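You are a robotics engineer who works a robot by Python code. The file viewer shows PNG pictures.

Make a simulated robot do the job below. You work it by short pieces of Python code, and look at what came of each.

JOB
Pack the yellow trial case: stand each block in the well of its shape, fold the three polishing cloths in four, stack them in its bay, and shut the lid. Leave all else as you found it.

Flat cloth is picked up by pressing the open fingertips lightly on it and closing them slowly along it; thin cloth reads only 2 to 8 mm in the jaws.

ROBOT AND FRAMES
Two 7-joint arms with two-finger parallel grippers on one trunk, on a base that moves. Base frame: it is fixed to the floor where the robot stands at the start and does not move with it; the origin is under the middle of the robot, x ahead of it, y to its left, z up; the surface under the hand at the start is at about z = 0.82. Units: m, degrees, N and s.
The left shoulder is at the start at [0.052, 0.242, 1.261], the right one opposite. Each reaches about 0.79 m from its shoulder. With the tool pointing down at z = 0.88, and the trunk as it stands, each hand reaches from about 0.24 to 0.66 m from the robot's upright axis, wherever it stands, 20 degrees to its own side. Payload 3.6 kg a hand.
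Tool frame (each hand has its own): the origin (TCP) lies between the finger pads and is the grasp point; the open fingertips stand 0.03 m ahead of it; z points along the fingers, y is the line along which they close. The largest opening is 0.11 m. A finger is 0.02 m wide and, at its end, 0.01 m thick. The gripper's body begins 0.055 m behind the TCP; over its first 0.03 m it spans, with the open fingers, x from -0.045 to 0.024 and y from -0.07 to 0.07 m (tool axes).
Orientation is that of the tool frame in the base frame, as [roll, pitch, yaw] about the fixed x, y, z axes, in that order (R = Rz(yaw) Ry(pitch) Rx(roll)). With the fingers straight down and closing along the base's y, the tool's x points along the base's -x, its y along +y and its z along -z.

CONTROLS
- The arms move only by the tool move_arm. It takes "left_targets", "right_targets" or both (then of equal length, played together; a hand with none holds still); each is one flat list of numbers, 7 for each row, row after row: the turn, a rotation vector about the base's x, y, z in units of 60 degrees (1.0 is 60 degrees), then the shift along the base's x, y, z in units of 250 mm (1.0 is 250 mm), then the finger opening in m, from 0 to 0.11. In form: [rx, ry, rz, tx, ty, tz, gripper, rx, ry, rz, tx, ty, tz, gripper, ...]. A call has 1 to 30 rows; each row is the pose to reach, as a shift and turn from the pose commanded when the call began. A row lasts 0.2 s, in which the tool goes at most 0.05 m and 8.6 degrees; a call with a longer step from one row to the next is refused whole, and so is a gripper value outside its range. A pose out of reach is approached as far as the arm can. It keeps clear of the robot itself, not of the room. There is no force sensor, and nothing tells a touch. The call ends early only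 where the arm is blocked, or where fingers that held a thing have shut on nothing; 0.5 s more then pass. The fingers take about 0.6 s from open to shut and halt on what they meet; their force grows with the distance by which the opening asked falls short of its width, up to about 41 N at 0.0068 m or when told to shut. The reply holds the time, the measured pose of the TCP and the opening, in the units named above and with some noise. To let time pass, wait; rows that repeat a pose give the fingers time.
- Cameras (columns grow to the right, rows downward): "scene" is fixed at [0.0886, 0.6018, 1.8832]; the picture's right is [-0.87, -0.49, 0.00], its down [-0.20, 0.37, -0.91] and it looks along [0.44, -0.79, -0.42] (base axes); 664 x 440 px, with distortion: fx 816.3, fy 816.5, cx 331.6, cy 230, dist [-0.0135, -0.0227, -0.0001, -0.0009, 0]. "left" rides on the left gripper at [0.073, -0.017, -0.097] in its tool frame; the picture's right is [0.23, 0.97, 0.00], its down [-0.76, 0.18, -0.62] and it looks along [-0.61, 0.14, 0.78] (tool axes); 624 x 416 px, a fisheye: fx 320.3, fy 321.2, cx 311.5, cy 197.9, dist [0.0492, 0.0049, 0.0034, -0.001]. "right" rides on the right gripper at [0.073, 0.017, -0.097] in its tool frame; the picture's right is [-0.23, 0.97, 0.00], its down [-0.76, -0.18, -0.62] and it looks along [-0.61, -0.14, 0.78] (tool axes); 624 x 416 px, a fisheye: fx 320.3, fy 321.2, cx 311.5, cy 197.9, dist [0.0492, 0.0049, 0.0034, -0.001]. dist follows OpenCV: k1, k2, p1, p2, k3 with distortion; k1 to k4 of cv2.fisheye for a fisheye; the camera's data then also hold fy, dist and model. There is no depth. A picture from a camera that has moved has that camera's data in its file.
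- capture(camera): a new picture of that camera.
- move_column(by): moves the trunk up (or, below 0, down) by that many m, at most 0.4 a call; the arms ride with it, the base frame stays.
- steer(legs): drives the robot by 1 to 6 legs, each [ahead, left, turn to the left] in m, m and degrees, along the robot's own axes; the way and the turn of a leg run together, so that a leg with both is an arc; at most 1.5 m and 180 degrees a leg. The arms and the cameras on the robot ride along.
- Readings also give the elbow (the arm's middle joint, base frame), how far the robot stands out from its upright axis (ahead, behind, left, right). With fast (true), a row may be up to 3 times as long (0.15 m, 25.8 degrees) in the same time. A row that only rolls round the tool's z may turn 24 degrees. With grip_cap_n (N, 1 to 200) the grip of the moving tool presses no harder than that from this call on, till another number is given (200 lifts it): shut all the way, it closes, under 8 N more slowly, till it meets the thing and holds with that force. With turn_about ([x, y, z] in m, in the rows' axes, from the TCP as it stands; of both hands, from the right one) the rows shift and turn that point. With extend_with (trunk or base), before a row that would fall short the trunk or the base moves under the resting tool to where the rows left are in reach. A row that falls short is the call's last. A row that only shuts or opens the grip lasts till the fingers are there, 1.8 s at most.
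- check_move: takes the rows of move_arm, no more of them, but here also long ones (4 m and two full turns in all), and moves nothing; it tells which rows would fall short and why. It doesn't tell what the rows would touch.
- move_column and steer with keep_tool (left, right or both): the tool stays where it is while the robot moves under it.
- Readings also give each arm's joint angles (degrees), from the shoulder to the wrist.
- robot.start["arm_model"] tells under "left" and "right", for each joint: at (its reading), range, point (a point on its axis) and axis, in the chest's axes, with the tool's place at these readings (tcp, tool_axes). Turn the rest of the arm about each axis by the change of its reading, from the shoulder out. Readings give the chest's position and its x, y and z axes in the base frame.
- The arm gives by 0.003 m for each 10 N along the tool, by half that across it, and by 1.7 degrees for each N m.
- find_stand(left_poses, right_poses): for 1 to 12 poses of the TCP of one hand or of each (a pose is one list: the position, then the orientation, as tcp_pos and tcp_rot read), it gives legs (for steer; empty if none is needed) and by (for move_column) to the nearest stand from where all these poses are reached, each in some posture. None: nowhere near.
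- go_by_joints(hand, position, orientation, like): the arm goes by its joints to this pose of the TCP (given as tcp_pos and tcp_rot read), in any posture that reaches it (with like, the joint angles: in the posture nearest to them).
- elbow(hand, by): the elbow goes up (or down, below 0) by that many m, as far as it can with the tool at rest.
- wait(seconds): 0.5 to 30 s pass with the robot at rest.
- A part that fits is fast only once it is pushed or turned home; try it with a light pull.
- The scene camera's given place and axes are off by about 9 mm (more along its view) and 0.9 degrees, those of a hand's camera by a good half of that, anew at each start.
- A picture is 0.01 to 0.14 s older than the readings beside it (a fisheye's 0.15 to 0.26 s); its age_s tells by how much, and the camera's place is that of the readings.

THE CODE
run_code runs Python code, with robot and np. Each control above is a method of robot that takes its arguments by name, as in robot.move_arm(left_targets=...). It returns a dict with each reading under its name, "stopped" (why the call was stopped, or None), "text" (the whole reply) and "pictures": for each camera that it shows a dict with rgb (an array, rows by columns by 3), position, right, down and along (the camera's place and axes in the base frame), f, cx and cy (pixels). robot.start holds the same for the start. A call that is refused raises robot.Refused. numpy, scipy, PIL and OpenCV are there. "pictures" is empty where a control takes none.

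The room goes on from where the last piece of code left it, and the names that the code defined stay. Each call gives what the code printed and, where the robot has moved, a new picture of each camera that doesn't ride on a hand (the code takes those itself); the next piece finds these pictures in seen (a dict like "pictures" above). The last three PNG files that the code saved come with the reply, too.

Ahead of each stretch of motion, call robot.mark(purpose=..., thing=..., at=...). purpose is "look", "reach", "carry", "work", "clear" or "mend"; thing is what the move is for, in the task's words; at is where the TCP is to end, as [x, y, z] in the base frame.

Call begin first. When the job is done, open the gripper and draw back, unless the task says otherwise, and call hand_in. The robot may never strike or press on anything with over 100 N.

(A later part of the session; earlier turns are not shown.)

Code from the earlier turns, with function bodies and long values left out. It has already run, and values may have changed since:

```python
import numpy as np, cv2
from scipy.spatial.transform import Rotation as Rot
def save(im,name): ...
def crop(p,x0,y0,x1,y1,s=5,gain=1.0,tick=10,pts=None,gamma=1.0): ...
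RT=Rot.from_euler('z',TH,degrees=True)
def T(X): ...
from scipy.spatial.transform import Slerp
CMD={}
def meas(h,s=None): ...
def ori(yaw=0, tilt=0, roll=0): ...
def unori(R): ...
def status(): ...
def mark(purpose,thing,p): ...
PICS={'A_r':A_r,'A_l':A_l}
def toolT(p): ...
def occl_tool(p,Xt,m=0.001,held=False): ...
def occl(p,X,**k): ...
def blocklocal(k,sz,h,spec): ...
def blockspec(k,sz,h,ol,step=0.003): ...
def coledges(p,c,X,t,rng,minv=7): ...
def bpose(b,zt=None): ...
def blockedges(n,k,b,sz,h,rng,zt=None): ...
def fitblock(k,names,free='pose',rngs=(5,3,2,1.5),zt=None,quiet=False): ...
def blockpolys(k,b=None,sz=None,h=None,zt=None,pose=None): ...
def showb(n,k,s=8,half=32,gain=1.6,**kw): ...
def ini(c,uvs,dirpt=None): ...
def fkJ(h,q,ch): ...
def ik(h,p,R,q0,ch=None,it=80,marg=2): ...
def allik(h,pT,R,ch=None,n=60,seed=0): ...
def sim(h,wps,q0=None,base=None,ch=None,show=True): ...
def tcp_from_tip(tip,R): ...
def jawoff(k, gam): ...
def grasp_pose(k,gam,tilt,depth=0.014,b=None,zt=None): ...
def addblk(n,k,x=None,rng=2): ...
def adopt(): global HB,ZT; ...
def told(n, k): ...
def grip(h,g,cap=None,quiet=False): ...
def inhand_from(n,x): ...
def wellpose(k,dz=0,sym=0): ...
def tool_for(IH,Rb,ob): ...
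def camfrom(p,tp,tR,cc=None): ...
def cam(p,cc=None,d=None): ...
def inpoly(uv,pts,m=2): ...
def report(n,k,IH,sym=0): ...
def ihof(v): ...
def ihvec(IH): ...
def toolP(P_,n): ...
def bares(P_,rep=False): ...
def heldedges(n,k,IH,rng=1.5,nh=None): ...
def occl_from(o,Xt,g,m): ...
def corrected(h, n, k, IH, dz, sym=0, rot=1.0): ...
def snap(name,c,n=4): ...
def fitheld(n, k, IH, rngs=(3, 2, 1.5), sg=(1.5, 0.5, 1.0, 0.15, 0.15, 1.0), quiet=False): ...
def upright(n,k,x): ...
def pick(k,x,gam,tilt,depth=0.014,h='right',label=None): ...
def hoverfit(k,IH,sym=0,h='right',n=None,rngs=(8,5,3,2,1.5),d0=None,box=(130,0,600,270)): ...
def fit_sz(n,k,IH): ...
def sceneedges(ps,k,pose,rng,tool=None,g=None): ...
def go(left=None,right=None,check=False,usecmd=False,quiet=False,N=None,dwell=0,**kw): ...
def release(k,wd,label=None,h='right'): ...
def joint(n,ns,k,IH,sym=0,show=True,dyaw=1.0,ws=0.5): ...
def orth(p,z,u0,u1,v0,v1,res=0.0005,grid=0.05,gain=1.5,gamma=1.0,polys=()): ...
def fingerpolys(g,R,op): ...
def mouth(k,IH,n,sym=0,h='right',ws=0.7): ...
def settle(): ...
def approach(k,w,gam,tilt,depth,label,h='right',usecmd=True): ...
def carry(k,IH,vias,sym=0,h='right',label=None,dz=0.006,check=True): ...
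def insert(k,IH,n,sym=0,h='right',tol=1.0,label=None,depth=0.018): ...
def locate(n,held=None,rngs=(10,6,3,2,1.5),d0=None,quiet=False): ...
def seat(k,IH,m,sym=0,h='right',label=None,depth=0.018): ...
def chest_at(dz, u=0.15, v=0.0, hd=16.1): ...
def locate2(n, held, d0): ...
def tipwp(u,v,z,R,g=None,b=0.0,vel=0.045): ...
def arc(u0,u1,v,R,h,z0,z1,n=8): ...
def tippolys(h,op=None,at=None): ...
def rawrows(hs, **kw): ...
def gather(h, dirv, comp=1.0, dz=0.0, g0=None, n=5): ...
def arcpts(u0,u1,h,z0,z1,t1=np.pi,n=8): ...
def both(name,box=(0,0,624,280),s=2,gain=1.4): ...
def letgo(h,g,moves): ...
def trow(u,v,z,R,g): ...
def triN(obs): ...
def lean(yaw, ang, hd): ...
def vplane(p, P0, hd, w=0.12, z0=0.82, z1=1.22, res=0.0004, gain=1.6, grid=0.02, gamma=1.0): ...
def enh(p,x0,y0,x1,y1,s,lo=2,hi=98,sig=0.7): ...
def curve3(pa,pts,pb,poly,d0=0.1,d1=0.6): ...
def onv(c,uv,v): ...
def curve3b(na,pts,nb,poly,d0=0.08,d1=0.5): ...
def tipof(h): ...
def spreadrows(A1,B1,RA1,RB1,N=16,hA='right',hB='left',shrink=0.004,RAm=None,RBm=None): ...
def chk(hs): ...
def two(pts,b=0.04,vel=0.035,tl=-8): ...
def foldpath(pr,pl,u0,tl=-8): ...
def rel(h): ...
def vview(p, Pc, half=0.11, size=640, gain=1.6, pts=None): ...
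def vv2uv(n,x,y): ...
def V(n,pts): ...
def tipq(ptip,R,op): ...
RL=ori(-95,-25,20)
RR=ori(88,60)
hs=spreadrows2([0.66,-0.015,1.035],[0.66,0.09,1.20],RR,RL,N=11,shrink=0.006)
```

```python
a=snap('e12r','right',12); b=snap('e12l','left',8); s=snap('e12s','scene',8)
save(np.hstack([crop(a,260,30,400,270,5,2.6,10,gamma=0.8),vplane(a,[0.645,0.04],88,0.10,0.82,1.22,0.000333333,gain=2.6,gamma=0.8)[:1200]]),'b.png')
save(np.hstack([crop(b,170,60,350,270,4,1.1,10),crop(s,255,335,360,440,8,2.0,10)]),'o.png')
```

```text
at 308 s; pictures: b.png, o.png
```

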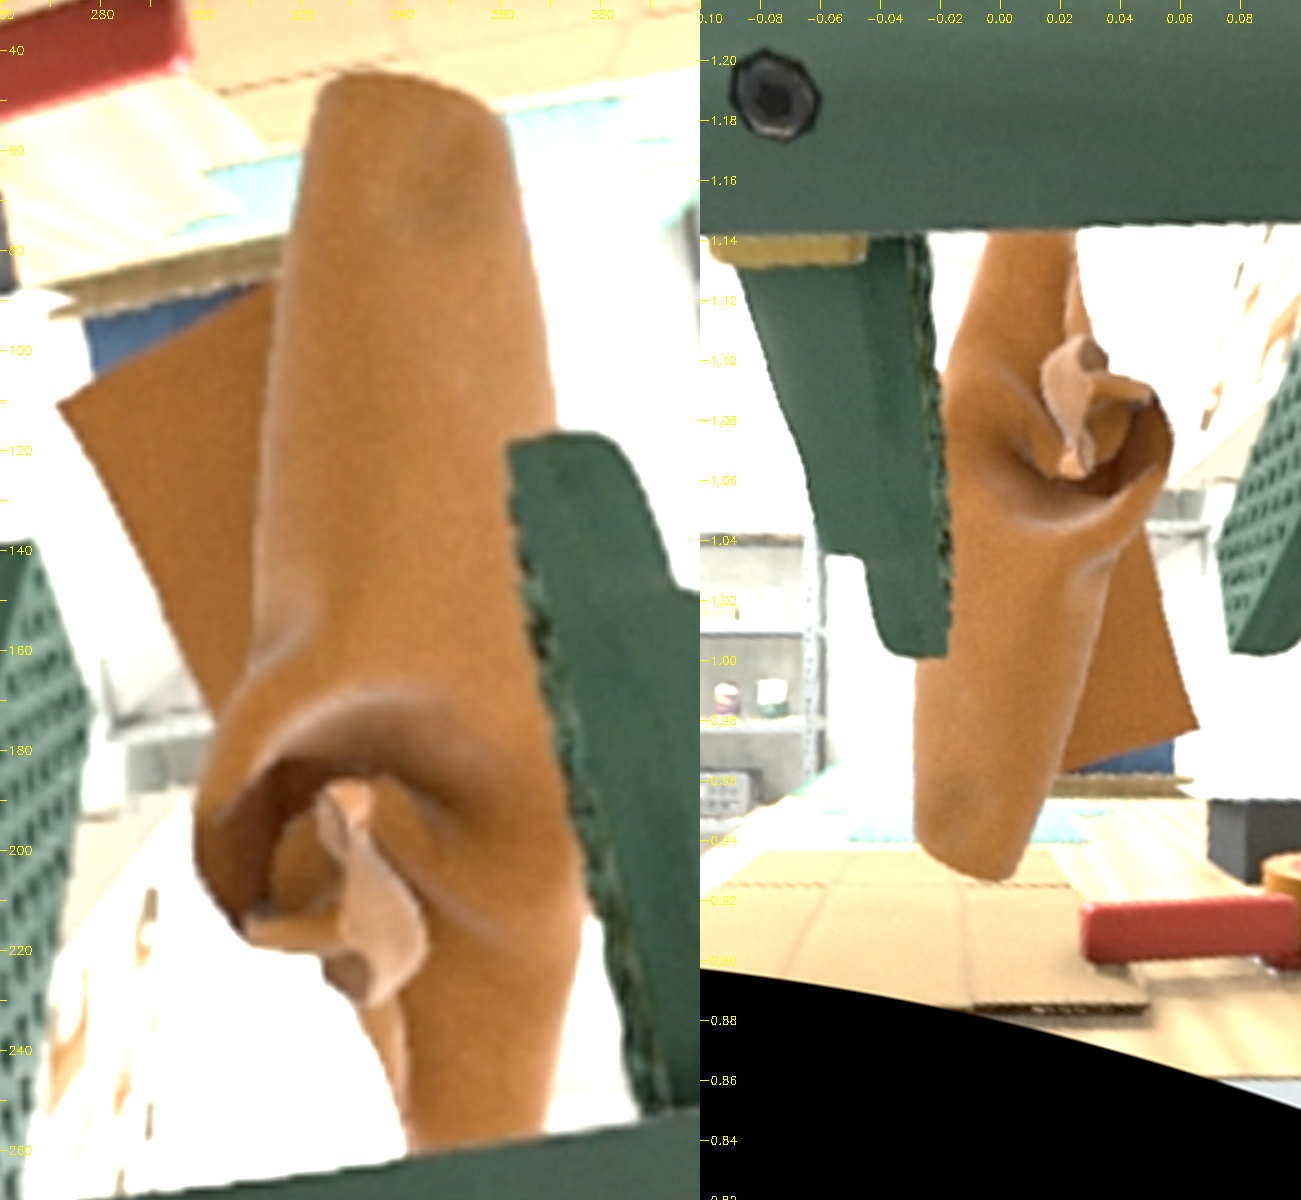

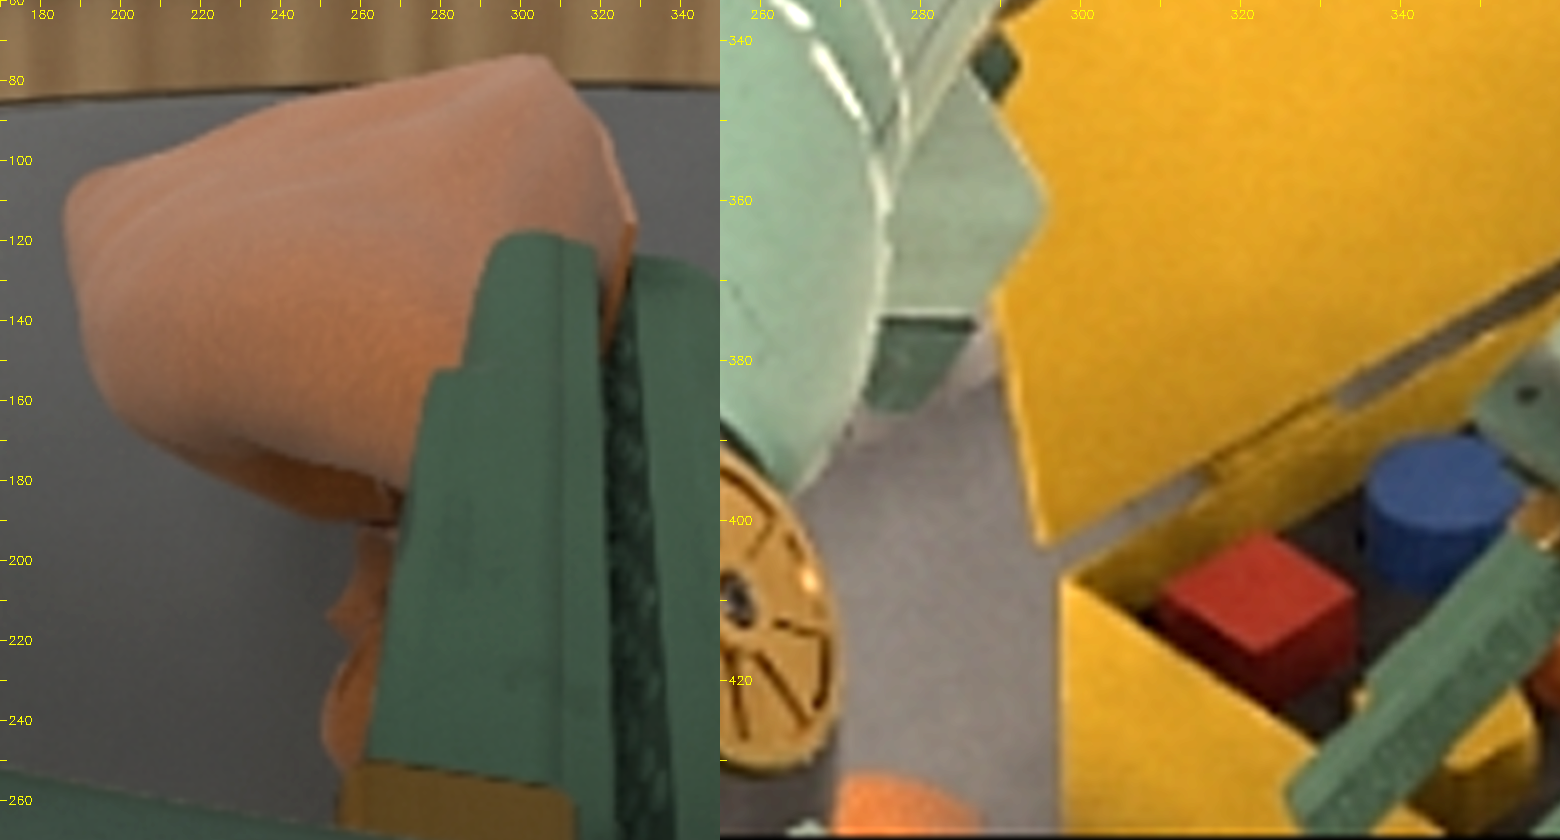

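```python
ca=cam(a)
for v in (-0.05,-0.03,-0.01,0.01): print(np.round(onv(ca,(329,187),v),4),np.round(onv(ca,(333,231),v),4),np.round(onv(ca,(310,216),v),4))
print(curve3b('e12l',[(252,212),(256,200),(251,235),(253,248)],'e12r',[(328,187),(335,190),(340,203),(345,218),(340,226),(333,231)],0.1,0.4))
Rb=ori(88,84)
def rz(R,th): return R*Rot.from_euler('z',th,degrees=True)
q=sim('right',[tipwp(0.655,-0.08,1.055,Rb,0.04)])
q=sim('right',[tipwp(0.655,-0.08,1.055,Rb,0.04),tipwp(0.66,-0.01,1.055,Rb,0.04)])
```

```text
[ 0.6556 -0.05    1.0419] [ 0.6585 -0.05    1.0749] [ 0.6733 -0.05    1.0612]
[ 0.6587 -0.03    1.0463] [ 0.6619 -0.03    1.0824] [ 0.678  -0.03    1.0674]
[ 0.6618 -0.01    1.0508] [ 0.6653 -0.01    1.0899] [ 0.6827 -0.01    1.0736]
[0.6649 0.01   1.0552] [0.6686 0.01   1.0974] [0.6874 0.01   1.0798]
[[ 0.6582  0.0131  1.0589  2.5158]
 [ 0.6619  0.0245  1.0622  0.1505]
 [ 0.6564 -0.0106  1.0537  0.9374]
 [ 0.653  -0.0134  1.0753  0.0474]]
sim err 0.0 q [ 38.  42. -15. 109. 139. -75. -32.] elbow [ 0.416 -0.421  0.954] min v -0.457
sim err 0.0 q [ 44.  34. -23. 109. 127. -68. -28.] elbow [ 0.445 -0.38   0.943] min v -0.454
at 308 s; pictures: none, as the robot has not moved
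```

```python
Rb=ori(88,82); ph=np.array([0.657,-0.075,1.062])
p0=tipof('right'); sl=Slerp([0,1],Rot.concatenate([CMD['right'][1],Rb])); rows=[]
for k,s_ in enumerate([0.2,0.5,0.8,1.0]):
    rows.append(trow(*(p0+(ph-p0)*s_),rz(sl(s_),-6*(k+1)),0.04))
for th in (-42,-64,-86,-108,-124,-132): rows.append(trow(*ph,rz(Rb,th),0.04))
if chk({'right':rows}):
    mark('mend','orange polishing cloth',rows[-1][0])
    r=rawrows({'right':rows}); settle(); status()
    a=snap('e13r','right',10)
    save(np.hstack([crop(a,200,0,460,280,4,1.6,10)]),'b.png')
```

```text
every row is in reach
right max step 0.022 22.0
left T [0.648  0.0785 1.2258] ypr [-95.  -24.9  19.9] g 0.0019 elb [0.418 0.25  1.385] q [151.0, 1.2, -111.2, 79.5, 151.1, -115.4, -0.9]
right T [ 0.6557 -0.1043  1.0658] ypr [-174.8  -41.6  -79.4] g 0.0399 elb [ 0.434 -0.307  0.899] q [37.9, 16.9, 5.9, 108.9, 132.2, -110.0, -138.7]
t 311.3 chest [0.2167 0.0073 1.1532] stopped None
at 311 s; pictures: scene, b.png
```

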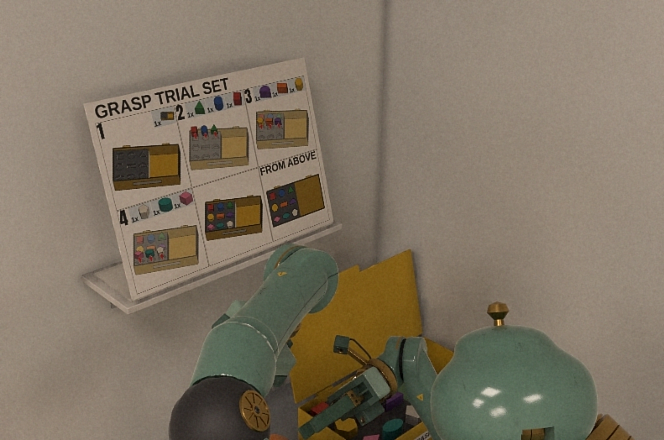

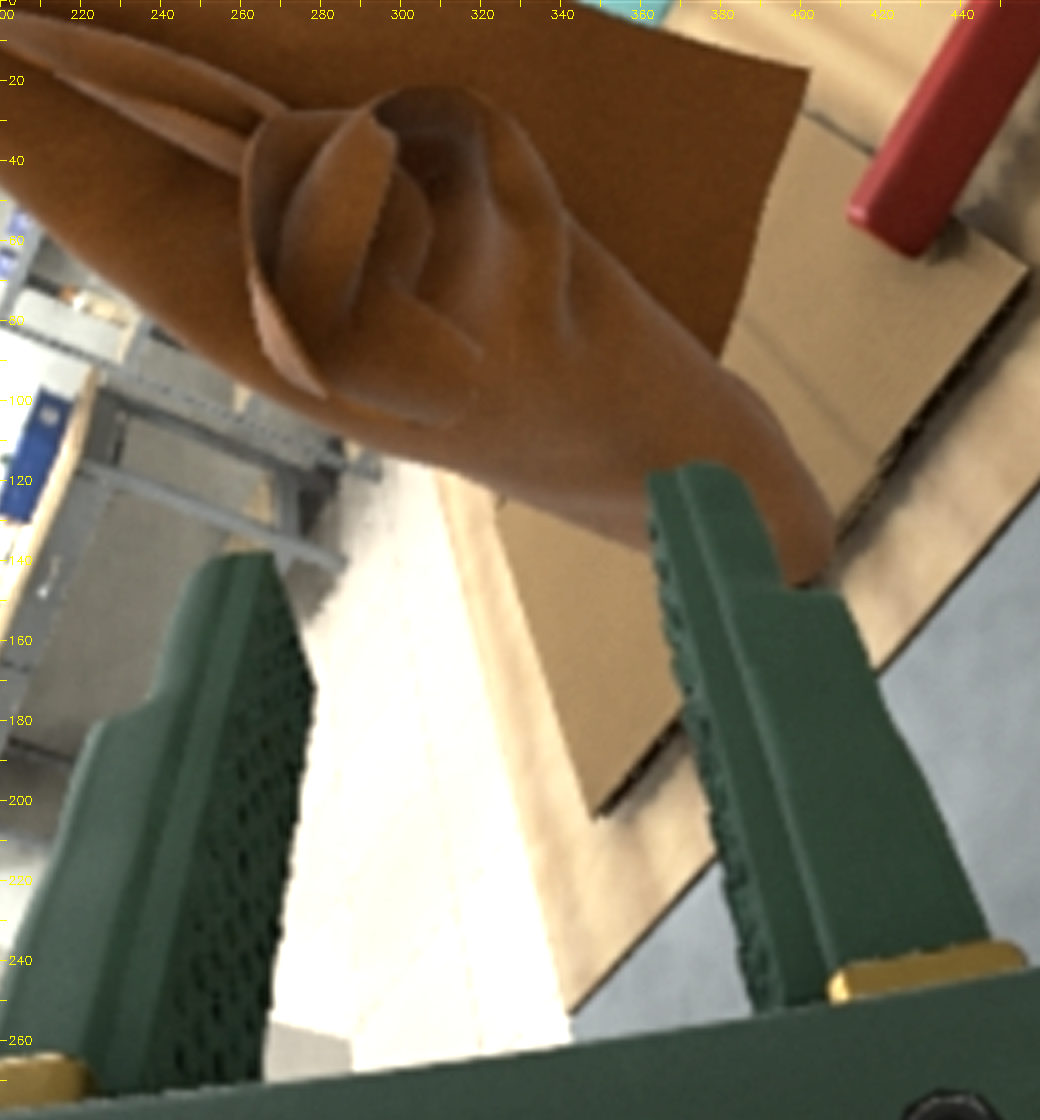

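```python
print(triN([('e12r',(329,187)),('e13r',(281,98))]))
print(triN([('e12r',(271.5,111)),('e13r',(402,17))]))
print(triN([('e12r',(310,216)),('e13r',(293,26))]))
print(curve3b('e13r',[(281,98),(272,88),(264,72),(261,55),(262,38),(270,28)],'e12r',[(329,187),(335,190),(340,203),(345,218),(340,226),(333,231),(326,224)],0.1,0.3))
tp,tR=meas('right'); print(T(tp),np.round((RT.inv()*tR).as_matrix(),2))
im1,_=vview(PICS['e12r'],[0.66,0.01,1.07],0.06,700,2.4); im2,_=vview(a,[0.66,0.01,1.07],0.06,700,2.2)
save(np.hstack([im1,im2]),'b.png')
```

```text
(array([ 0.6542, -0.0063,  1.0612]), [(11.4, 9.4), (19.6, -5.6)])
(array([0.7352, 0.1249, 0.9737]), [(1.1, 0.3), (1.3, -0.5)])
(array([0.687 , 0.012 , 1.0811]), [(1.1, 0.6), (1.8, -0.8)])
[[ 0.6565 -0.0369  1.0775  0.0309]
 [ 0.6553 -0.0245  1.0818  1.667 ]
 [ 0.6573 -0.0093  1.0876  2.0231]
 [ 0.6626  0.0035  1.0922  0.0279]
 [ 0.6621  0.0541  1.0918  0.0601]
 [ 0.6673  0.0797  1.0873  0.0483]]
[ 0.6557 -0.1043  1.0658] [[ 0.74  0.67  0.03]
 [ 0.07 -0.12  0.99]
 [ 0.66 -0.74 -0.14]]
at 311 s; pictures: b.png
```

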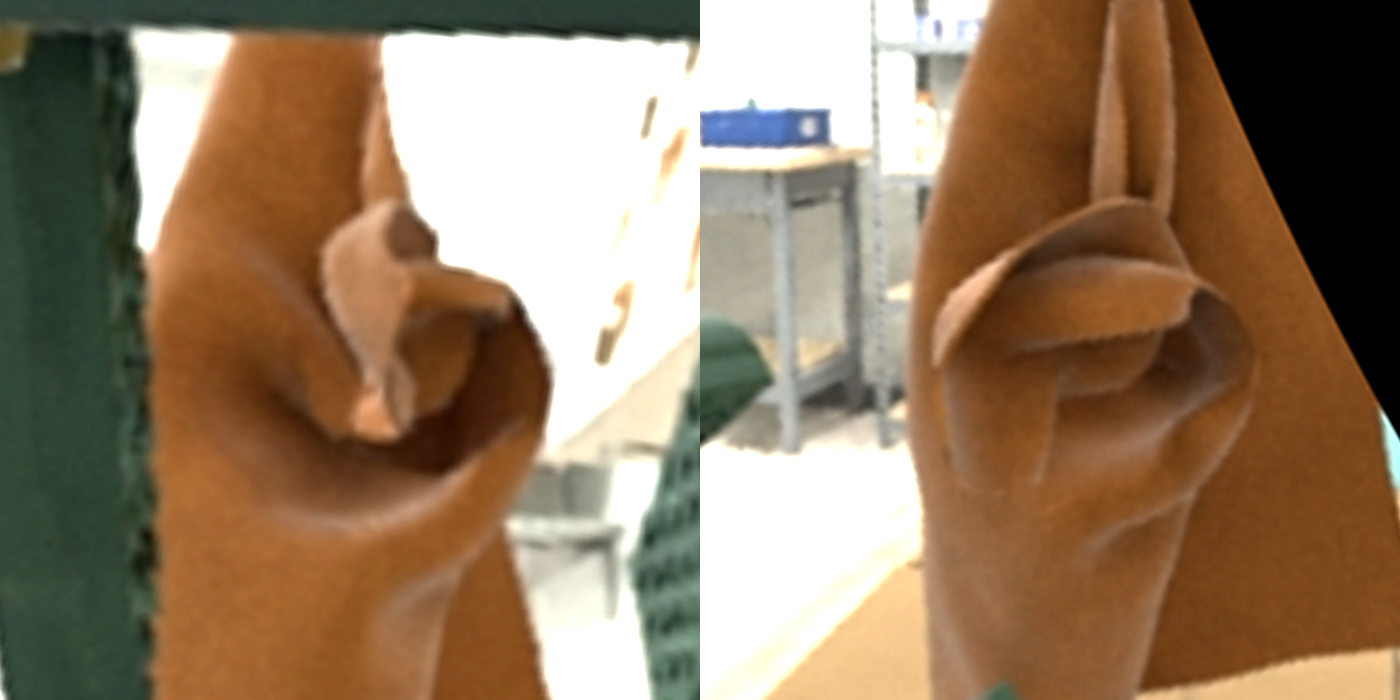

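```python
a=snap('e13r','right',30); b=snap('e13l','left',12); s=snap('e13s','scene',10)
def ce(im,lo,hi):
    g=im.astype(float); l=g[...,0]; return np.clip((g-lo)/(hi-lo)*255,0,255).astype(np.uint8)
c1=crop(a,245,10,355,120,9,1.0,0); 
lab=cv2.cvtColor(c1,cv2.COLOR_RGB2GRAY); cl=cv2.createCLAHE(6,(3,3)).apply(lab)
c2=crop(PICS['e12r'],290,160,370,240,990/80+1e-6,1.0,0)[:990,:990]; cl2=cv2.createCLAHE(6,(3,3)).apply(cv2.cvtColor(c2,cv2.COLOR_RGB2GRAY))
save(np.hstack([np.dstack([cl]*3),np.dstack([cl2]*3)]),'b.png')
save(np.hstack([crop(b,220,160,300,270,8,1.5,10),crop(s,250,330,360,440,8,2.0,10)]),'o.png')
print(triN([('e12r',(329,187)),('e13r',(312,106))]),triN([('e12r',(323,189)),('e13r',(321,90))]),triN([('e12r',(334,187)),('e13r',(312,106))]))
```

```text
(array([ 0.657 , -0.0192,  1.0517]), [(4.7, 2.9), (7.0, -2.7)]) (array([ 0.6649, -0.014 ,  1.052 ]), [(2.0, 1.1), (2.9, -1.2)]) (array([ 0.6547, -0.0161,  1.0518]), [(2.9, 1.7), (4.2, -1.7)])
at 311 s; pictures: b.png, o.png
```

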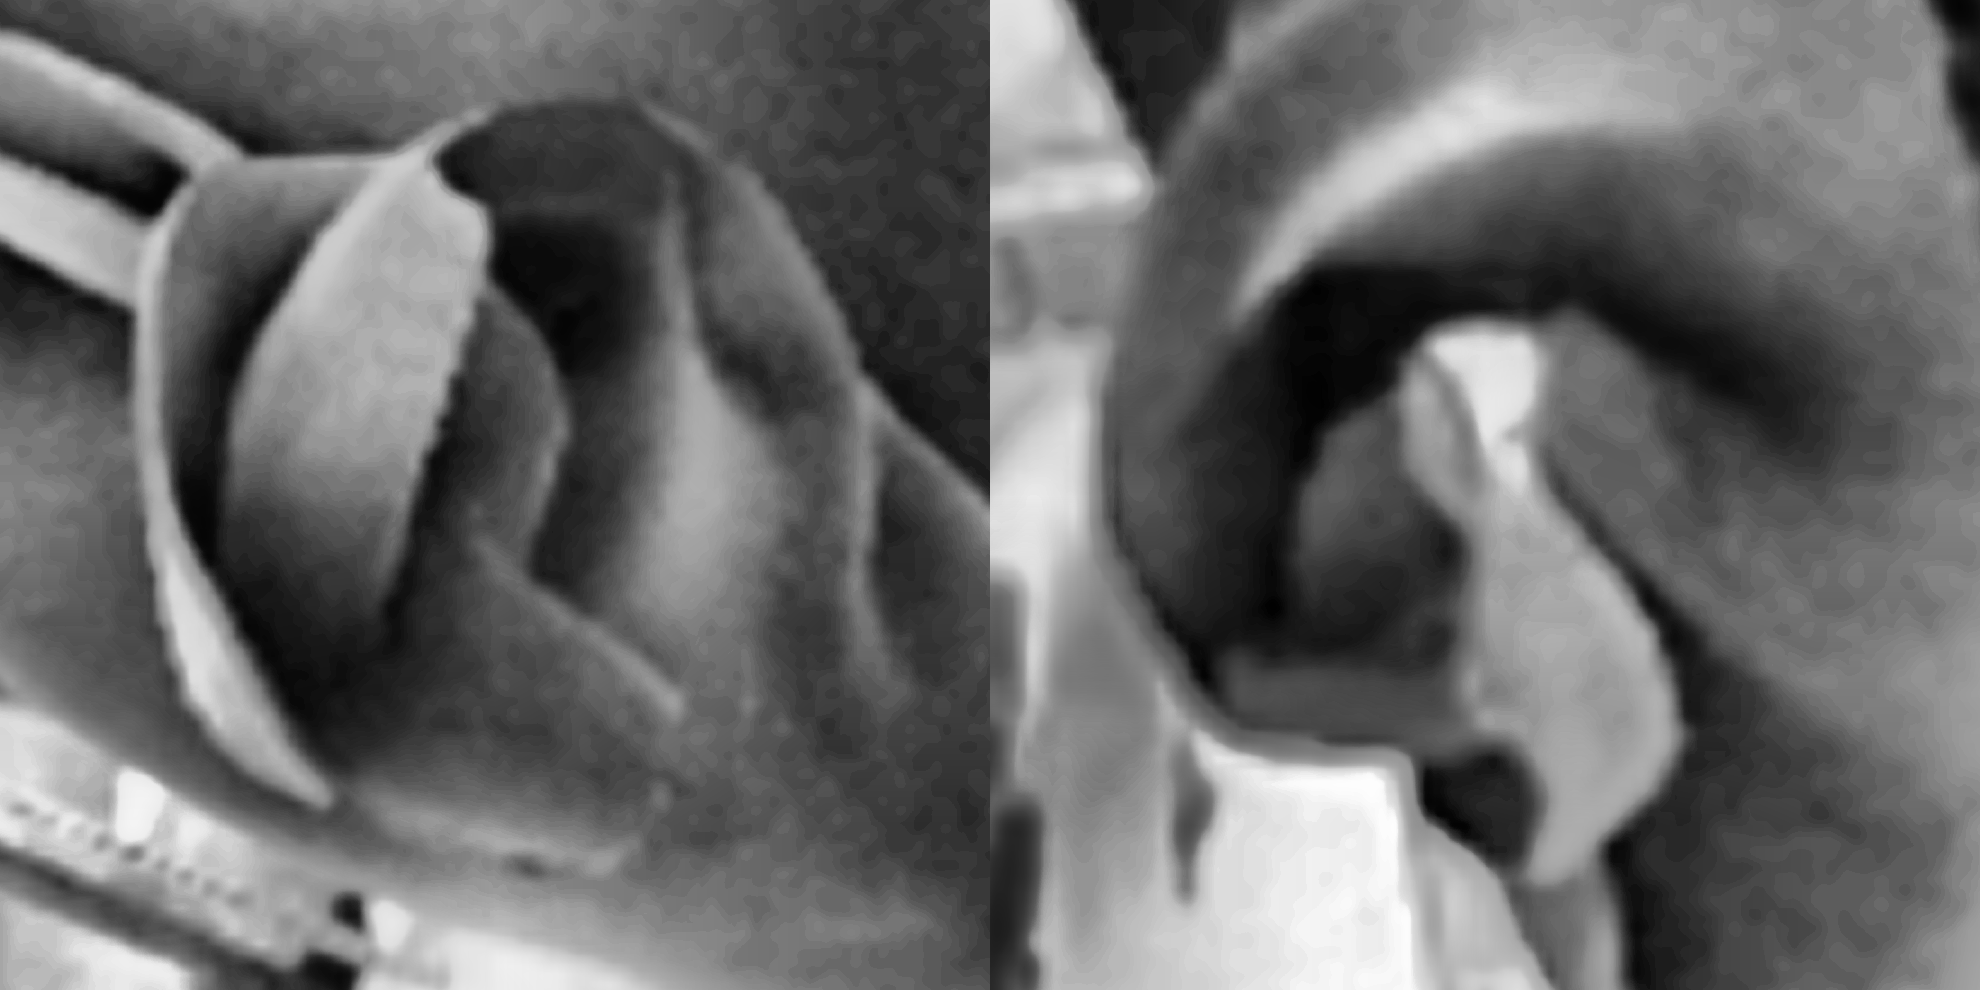

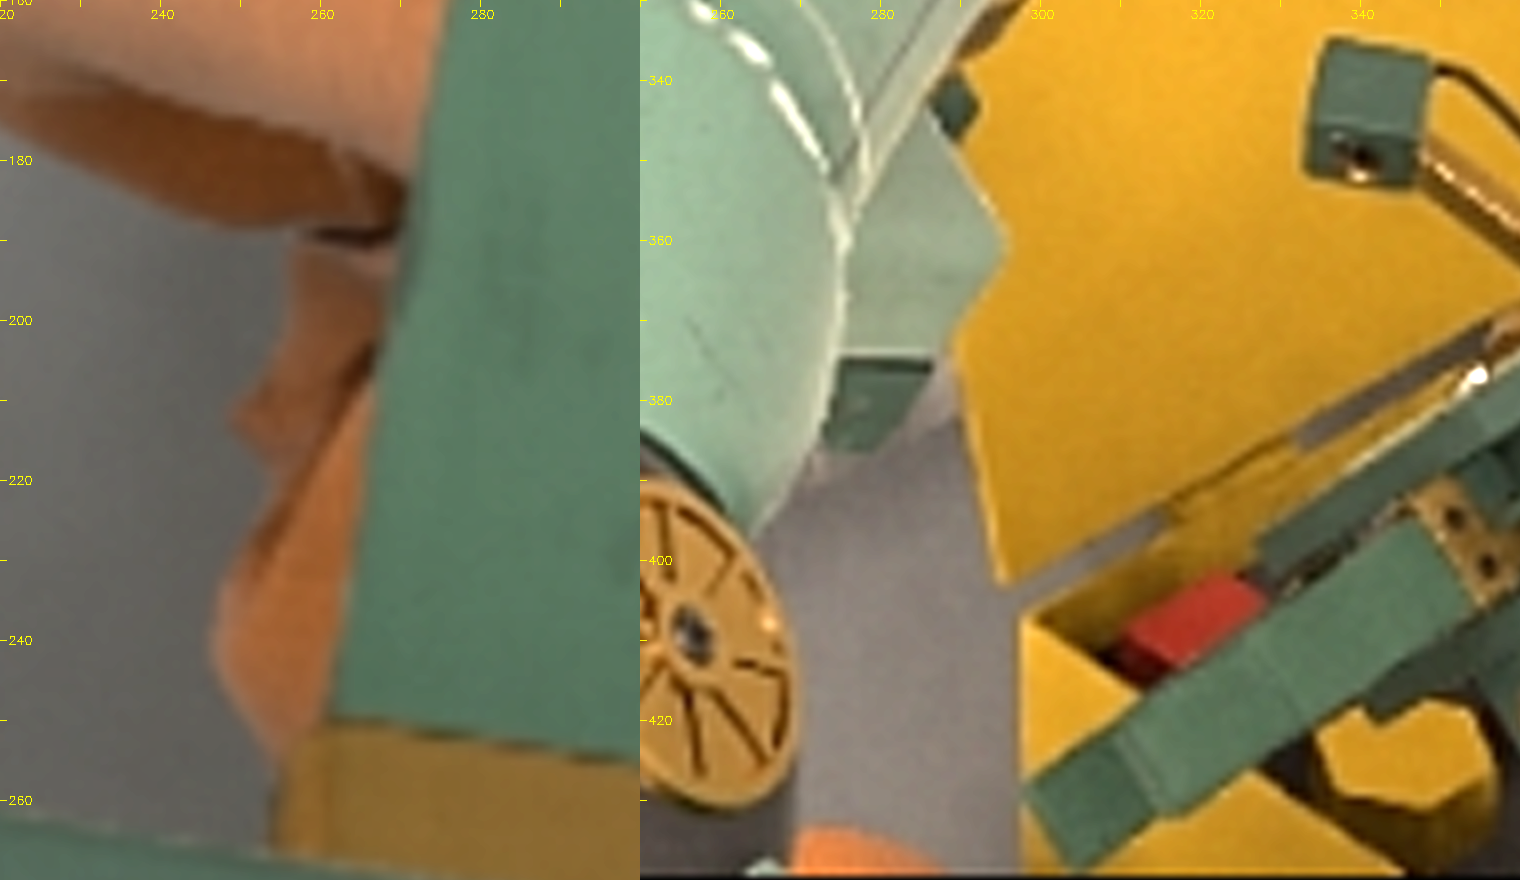

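```python
pg=np.array([0.660,-0.008,1.068]); p0=tipof('right')
rows=[trow(*(p0+(pg-p0)*s_),rz(Rb,th),g) for s_,th,g in [(0.15,-125,0.056),(0.4,-119,0.058),(0.7,-115,0.058),(0.92,-115,0.058),(1.0,-115,0.058)]]
if chk({'right':rows}):
    mark('mend','orange polishing cloth',rows[-1][0])
    r=rawrows({'right':rows}); settle(); status()
    a=snap('e14r','right',8)
    save(np.hstack([crop(a,180,0,480,280,3.6,1.8,10)]),'b.png')
```

```text
every row is in reach
right max step 0.02 7.0
left T [0.6481 0.0784 1.2258] ypr [-95.  -24.9  19.9] g 0.0019 elb [0.418 0.25  1.385] q [151.0, 1.2, -111.2, 79.5, 151.1, -115.4, -0.9]
right T [ 0.6586 -0.0373  1.0721] ypr [-178.3  -25.1  -81.2] g 0.0589 elb [ 0.446 -0.273  0.9  ] q [40.6, 11.6, -2.4, 109.9, 120.5, -102.3, -122.5]
t 313.2 chest [0.2168 0.0073 1.1529] stopped None
at 313 s; pictures: scene, b.png
```

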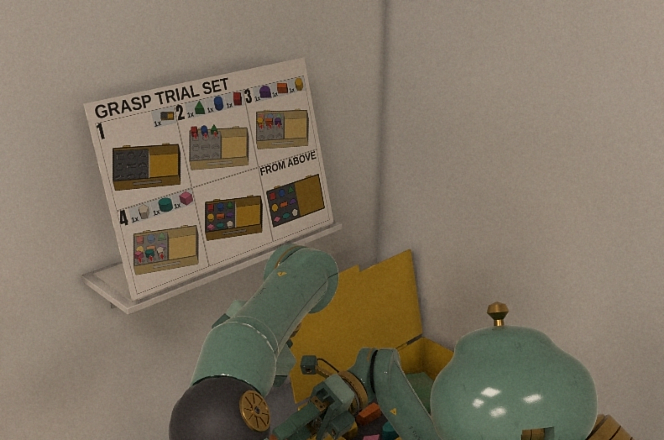

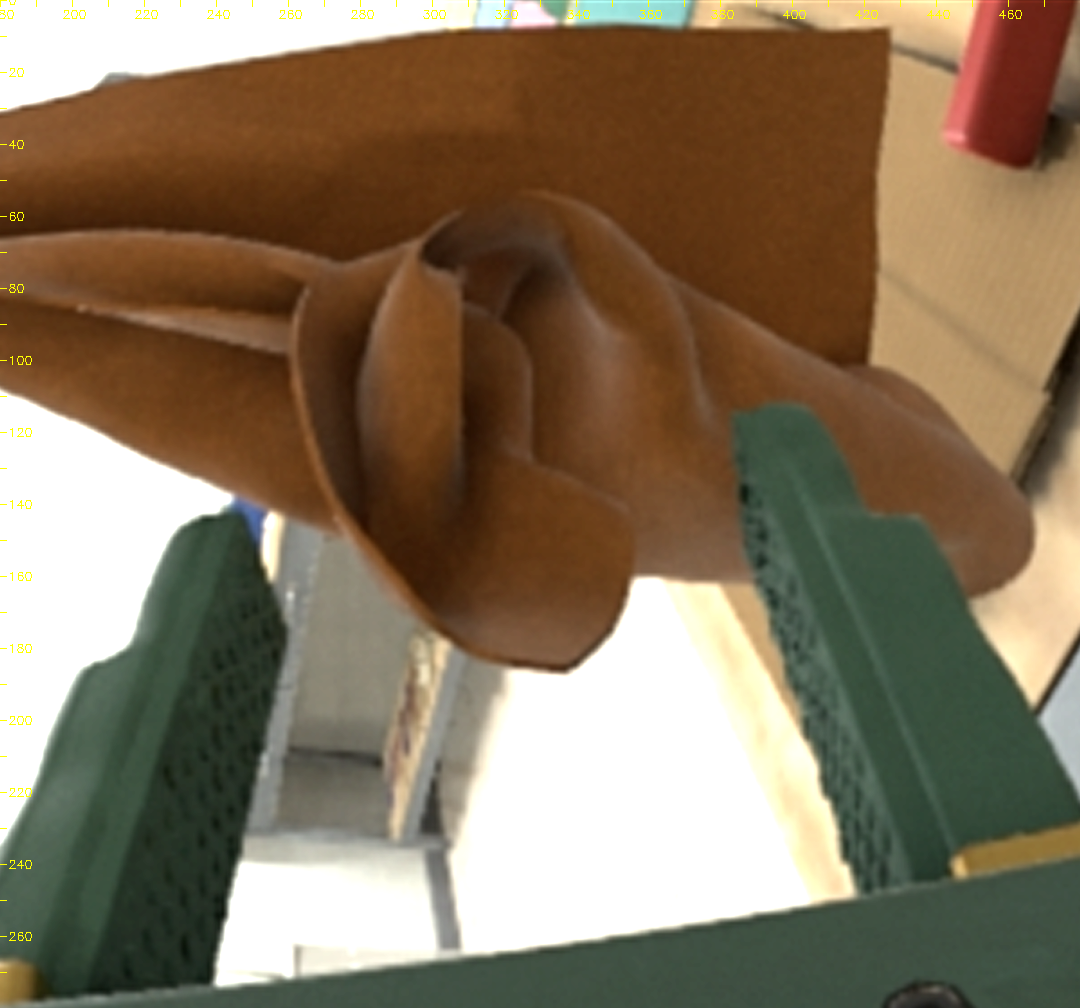

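```python
h=[(262,95),(268,125),(275,146),(290,165),(305,178),(322,184),(337,186),(348,175),(355,158),(354,143),(340,135),(327,128)]
print(curve3b('e14r',h[:5],'e13r',[(262,38),(260.5,52),(263,68),(271,86),(281,98)],0.08,0.2))
print(curve3b('e14r',h[5:],'e13r',[(281,98),(292,102),(303,106),(313,106),(318,98),(321,89),(310,81),(299,73)],0.08,0.2))
print(triN([('e14r',(337,186)),('e13r',(313,106))]),triN([('e14r',(354,143)),('e13r',(321,89))]),triN([('e14r',(327,128)),('e13r',(299,73))]),triN([('e14r',(426,8)),('e13r',(402,17))]))
```

```text
[[ 0.6649  0.0323  1.0931  0.0308]
 [ 0.657   0.0132  1.0891  0.031 ]
 [ 0.6557 -0.0048  1.0861  0.0439]
 [ 0.6514 -0.0124  1.0792  0.0253]
 [ 0.6504 -0.0197  1.0732  0.6134]]
[[ 0.6539 -0.028   1.068   0.0738]
 [ 0.6554 -0.0304  1.0626  0.0448]
 [ 0.653  -0.0176  1.0542  0.0593]
 [ 0.6681 -0.0291  1.0586  0.0123]
 [ 0.655   0.0106  1.0447  0.0121]
 [ 0.6593  0.0082  1.054   0.0856]
 [ 0.6586  0.0157  1.0591  0.0985]]
(array([ 0.6598, -0.037 ,  1.0627]), [(6.4, 0.9), (-4.2, -1.7)]) (array([ 0.6602, -0.0001,  1.0489]), [(0.2, -0.0), (-0.2, -0.0)]) (array([0.6613, 0.009 , 1.0628]), [(-3.3, 0.0), (2.4, 0.6)]) (array([0.7315, 0.097 , 0.9871]), [(0.7, -0.6), (-0.6, 0.3)])
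at 313 s; pictures: none, as the robot has not moved
```

```python
pg2=np.array([0.656,-0.006,1.066])
rows=[trow(*pg,rz(Rb,-130),0.058),trow(*pg,rz(Rb,-148),0.058),trow(*((pg+pg2)/2),rz(Rb,-155),0.045),trow(*pg2,rz(Rb,-160),0.028),trow(*pg2,rz(Rb,-160),0.014)]+[trow(*pg2,rz(Rb,-160),0.0)]*3
if chk({'right':rows}):
    mark('mend','orange polishing cloth',rows[-1][0])
    r=rawrows({'right':rows},grip_cap_n=20); status()
    a=snap('e15r','right',6)
    save(np.hstack([crop(a,180,0,480,280,3.6,1.8,10)]),'b.png')
```

```text
every row is in reach
right max step 0.002 18.0
left T [0.648  0.0784 1.2258] ypr [-95.  -24.9  19.9] g 0.0019 elb [0.418 0.25  1.385] q [151.0, 1.2, -111.2, 79.5, 151.1, -115.4, -0.9]
right T [ 0.6545 -0.035   1.0698] ypr [-161.5  -68.4  -68.2] g 0.0019 elb [ 0.442 -0.237  0.894] q [39.9, 4.4, 2.8, 110.5, 120.7, -112.4, -162.7]
t 316.8 chest [0.2167 0.0073 1.1532] stopped None
at 317 s; pictures: scene, b.png
```

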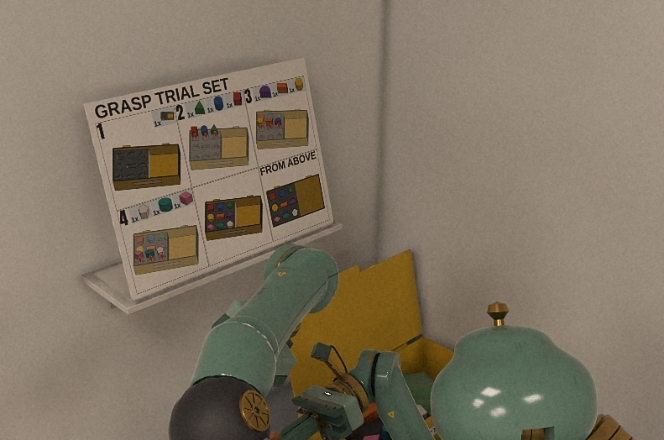

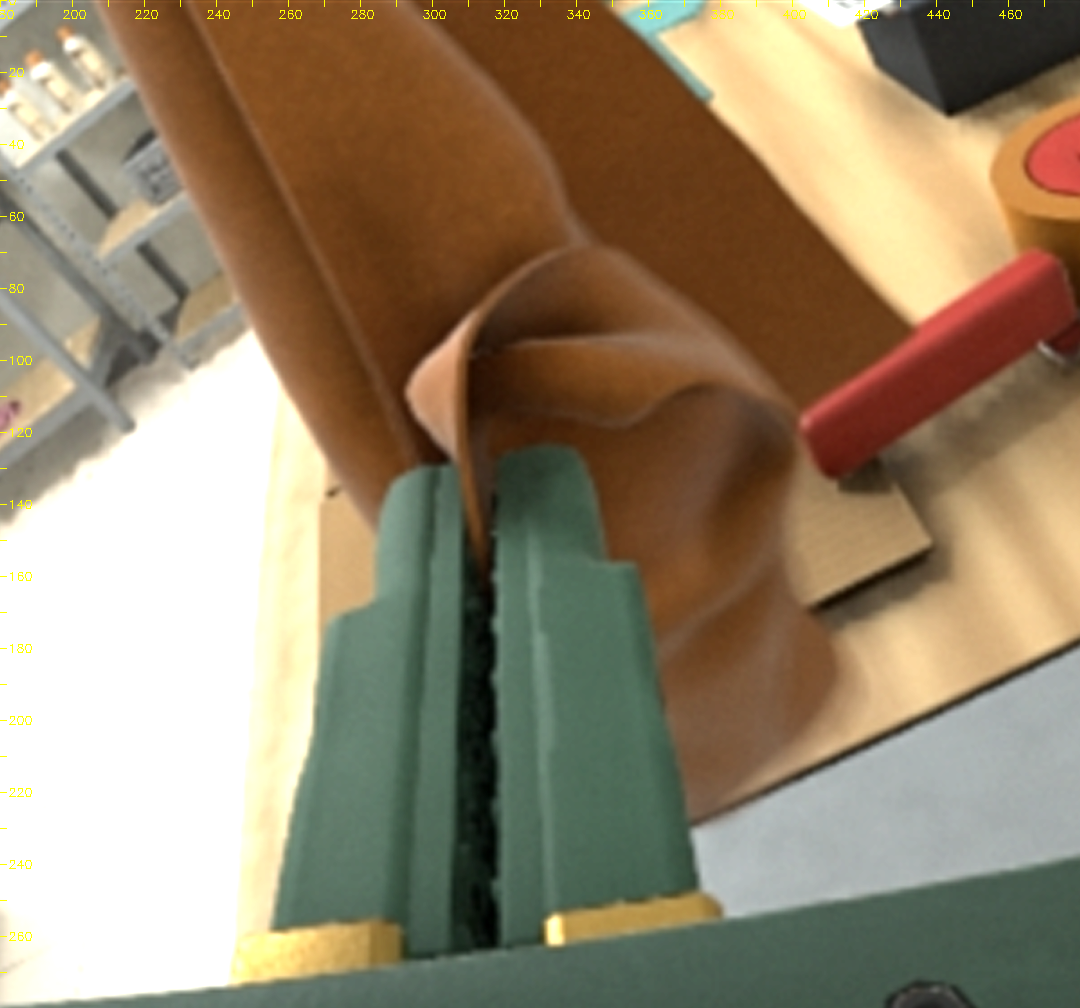

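```python
pg3=np.array([0.657,-0.022,1.062])
rows=[trow(*((pg2+pg3)/2),rz(Rb,-154),0.0),trow(*pg3,rz(Rb,-146),0.0)]+[trow(*pg3,rz(Rb,th),0.0) for th in (-128,-106,-84,-62,-40,-18,0,10)]
if chk({'right':rows}):
    mark('mend','orange polishing cloth',rows[-1][0])
    r=rawrows({'right':rows}); settle(); status()
    a=snap('e16r','right',6); b=snap('e16l','left',4)
    save(np.hstack([crop(a,180,0,480,280,3.2,2.0,10),crop(b,160,0,400,280,3.2,1.2,10)]),'b.png')
```

```text
every row is in reach
right max step 0.008 22.0
left T [0.648  0.0783 1.2258] ypr [-95.  -25.   19.9] g 0.0019 elb [0.418 0.25  1.385] q [151.0, 1.2, -111.2, 79.5, 151.1, -115.4, -0.9]
right T [ 0.6559 -0.0514  1.066 ] ypr [36.7 77.4 50.4] g 0.0019 elb [ 0.444 -0.379  0.943] q [43.0, 34.1, -19.4, 110.4, 126.5, -73.6, -13.2]
t 321.9 chest [0.2166 0.0072 1.1534] stopped None
at 322 s; pictures: scene, b.png
```

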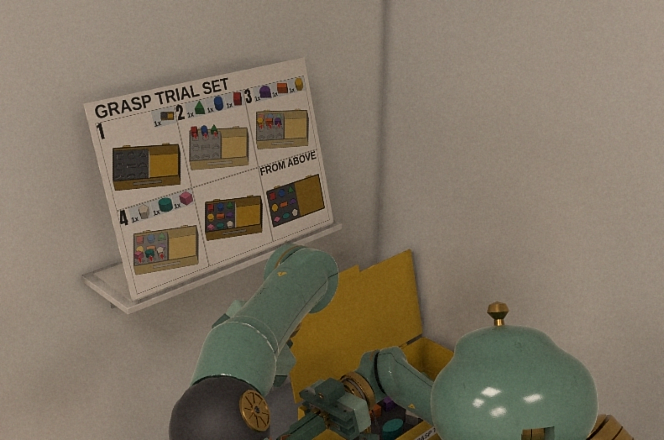

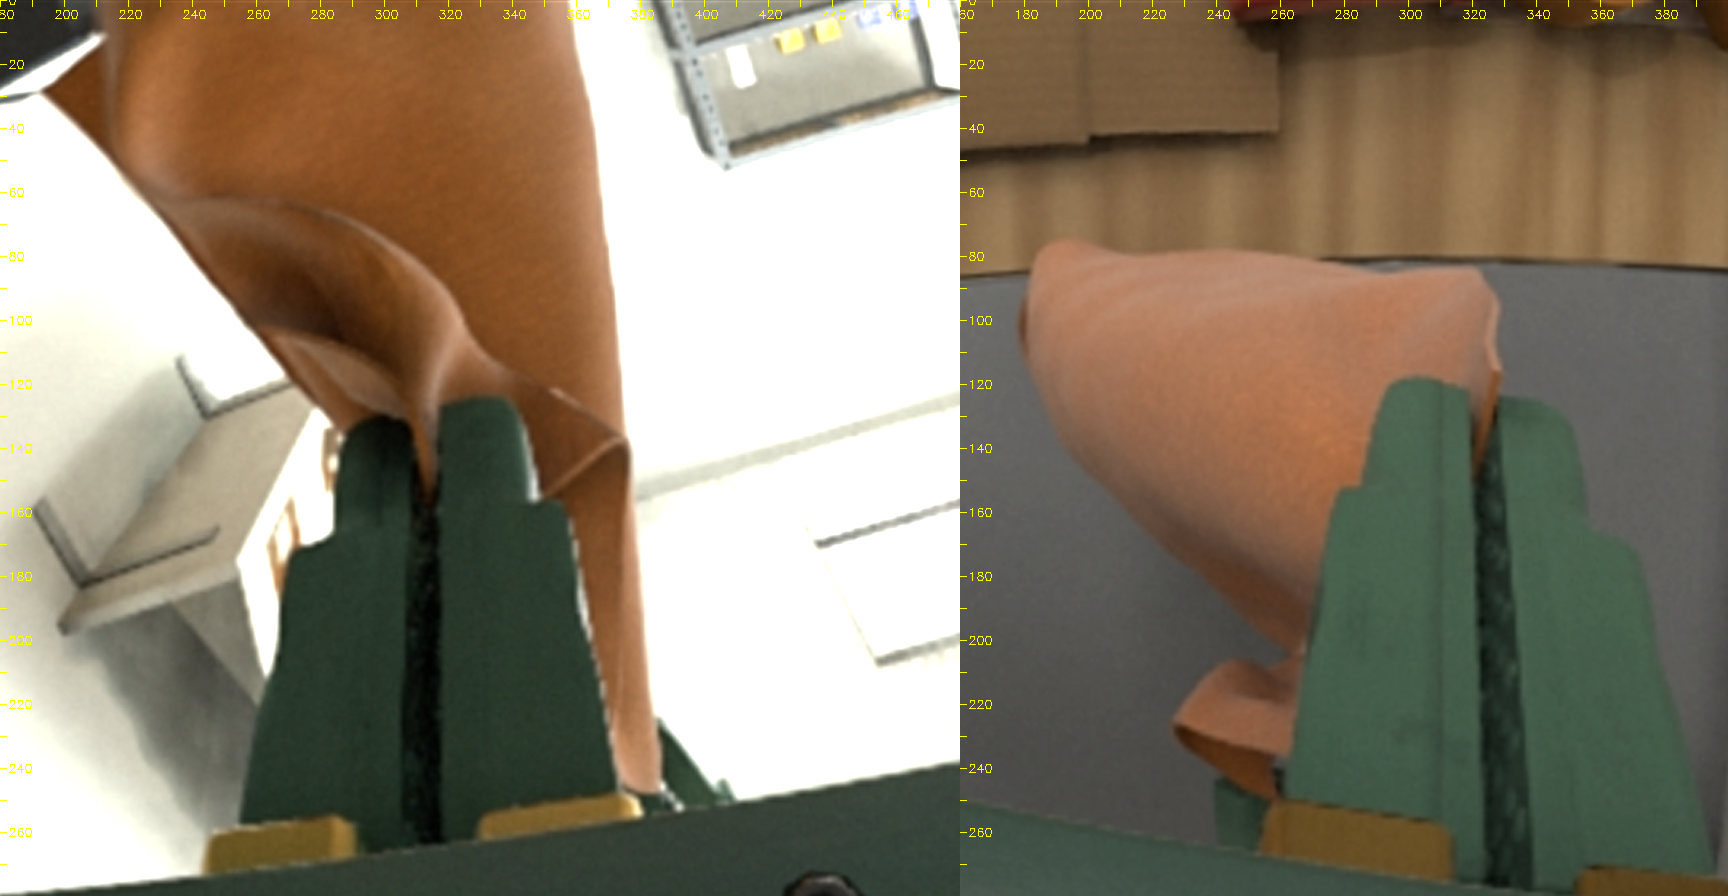

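```python
rows=[trow(*pg3,rz(Rb,th),0.0) for th in (24,46,68,90,112,134,152,165)]
if chk({'right':rows}):
    mark('mend','orange polishing cloth',rows[-1][0])
    r=rawrows({'right':rows}); settle(); status()
    a=snap('e17r','right',6); b=snap('e17l','left',4)
    save(np.hstack([crop(a,140,0,480,280,3.2,1.8,10),crop(b,160,0,400,280,3.2,1.2,10)]),'b.png')
```

```text
every row is in reach
right max step 0.0 22.0
left T [0.648  0.0783 1.2258] ypr [-95.  -24.9  19.9] g 0.0019 elb [0.418 0.25  1.385] q [151.0, 1.2, -111.2, 79.5, 151.1, -115.4, -0.9]
right T [ 0.656  -0.0516  1.0659] ypr [-29.2 -73.1  61.7] g 0.0019 elb [ 0.457 -0.451  1.045] q [64.0, 54.5, -54.2, 110.1, 146.8, -45.7, 115.6]
t 325.6 chest [0.2166 0.0072 1.1534] stopped None
at 326 s; pictures: scene, b.png
```

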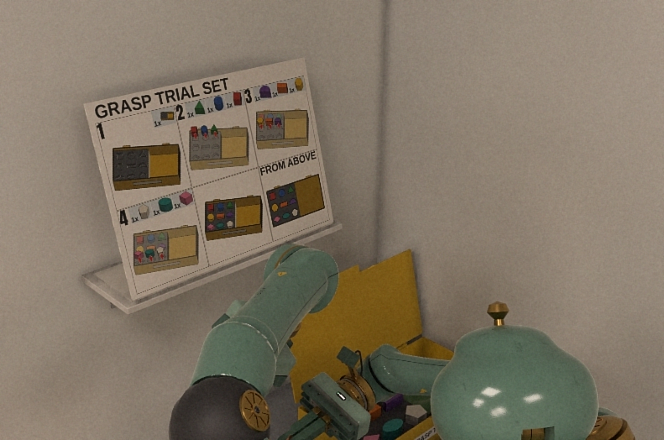

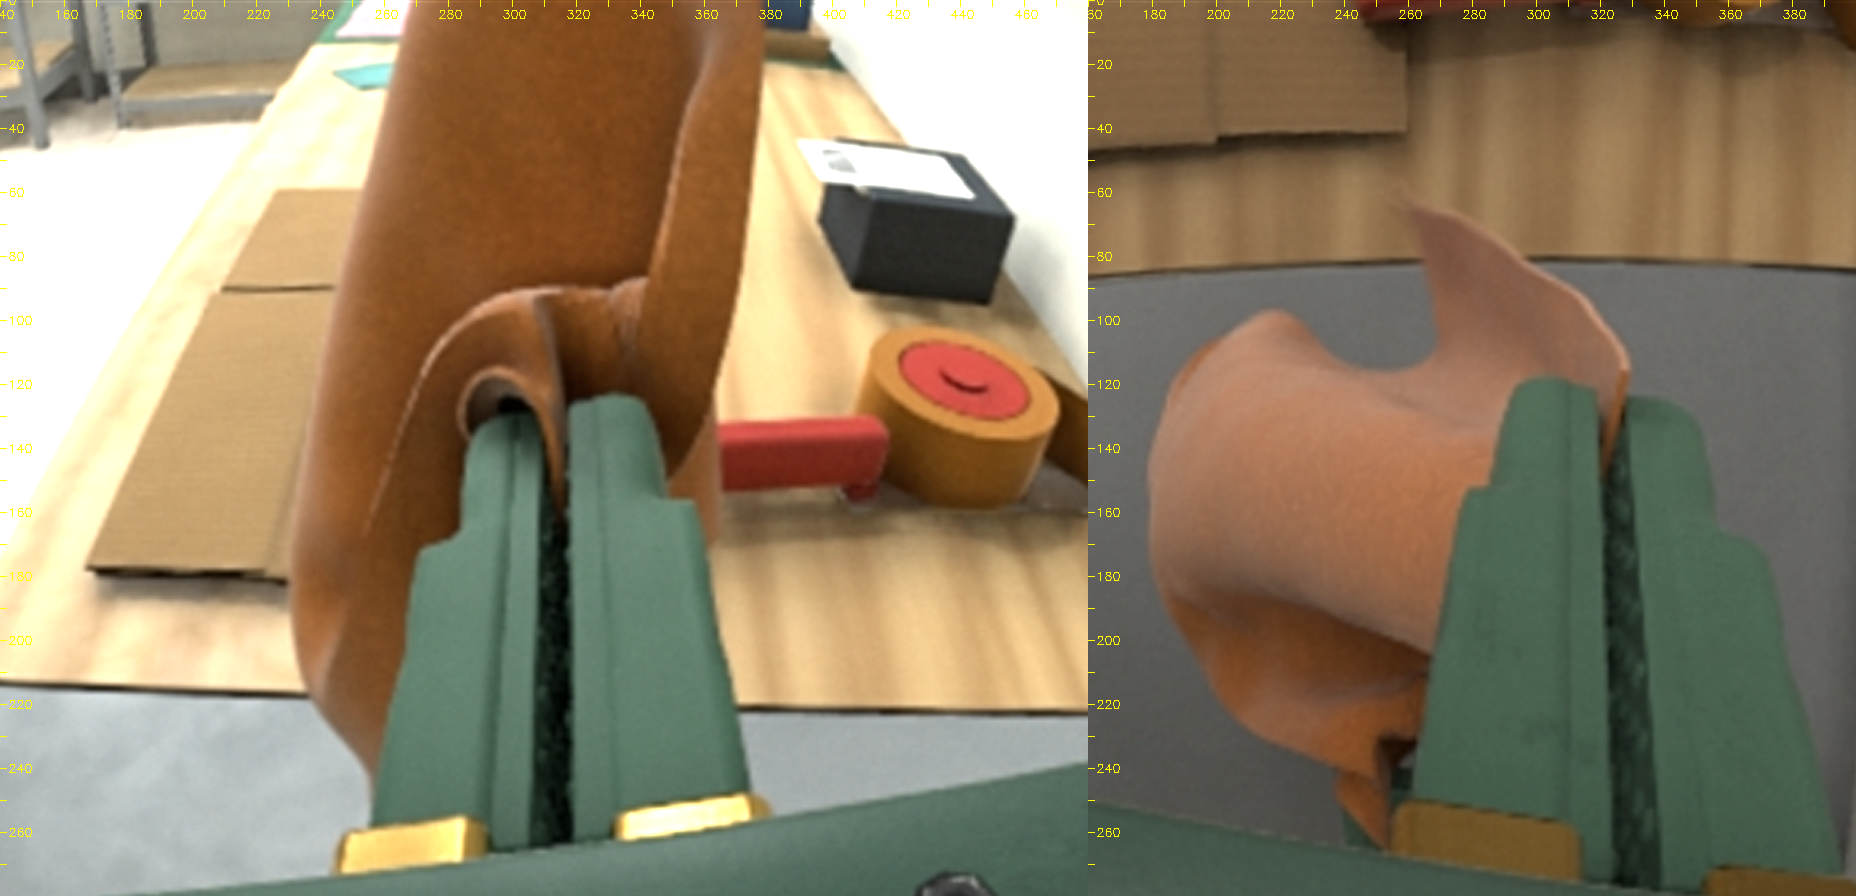

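```python
pg4=np.array([0.657,-0.055,1.047]); print(np.linalg.norm(pg4-tipof('left')))
mark('mend','orange polishing cloth',tcp_from_tip(pg4,Rb))
r=go(right=[tipwp(*pg4,rz(Rb,170),0.0,0,0.015)],usecmd=True); settle()
a=snap('e18r','right',6); b=snap('e18l','left',4)
save(np.hstack([crop(a,140,0,480,280,3.2,1.8,10),crop(b,160,0,400,280,3.2,1.2,10)]),'b.png')
```

```text
0.21081508484925804
left T [0.6479 0.0774 1.2242] ypr [-95.1 -24.8  19.8] g 0.0019 elb [0.418 0.25  1.384] q [150.8, 1.1, -111.1, 79.6, 151.0, -115.2, -0.9]
right T [ 0.6558 -0.0837  1.0529] ypr [-37.8 -77.2  53.2] g 0.0019 elb [ 0.438 -0.464  1.036] q [57.3, 57.1, -48.0, 108.8, 151.6, -51.6, 116.7]
t 327.5 chest [0.2166 0.0072 1.1533] stopped None
at 329 s; pictures: scene, b.png
```

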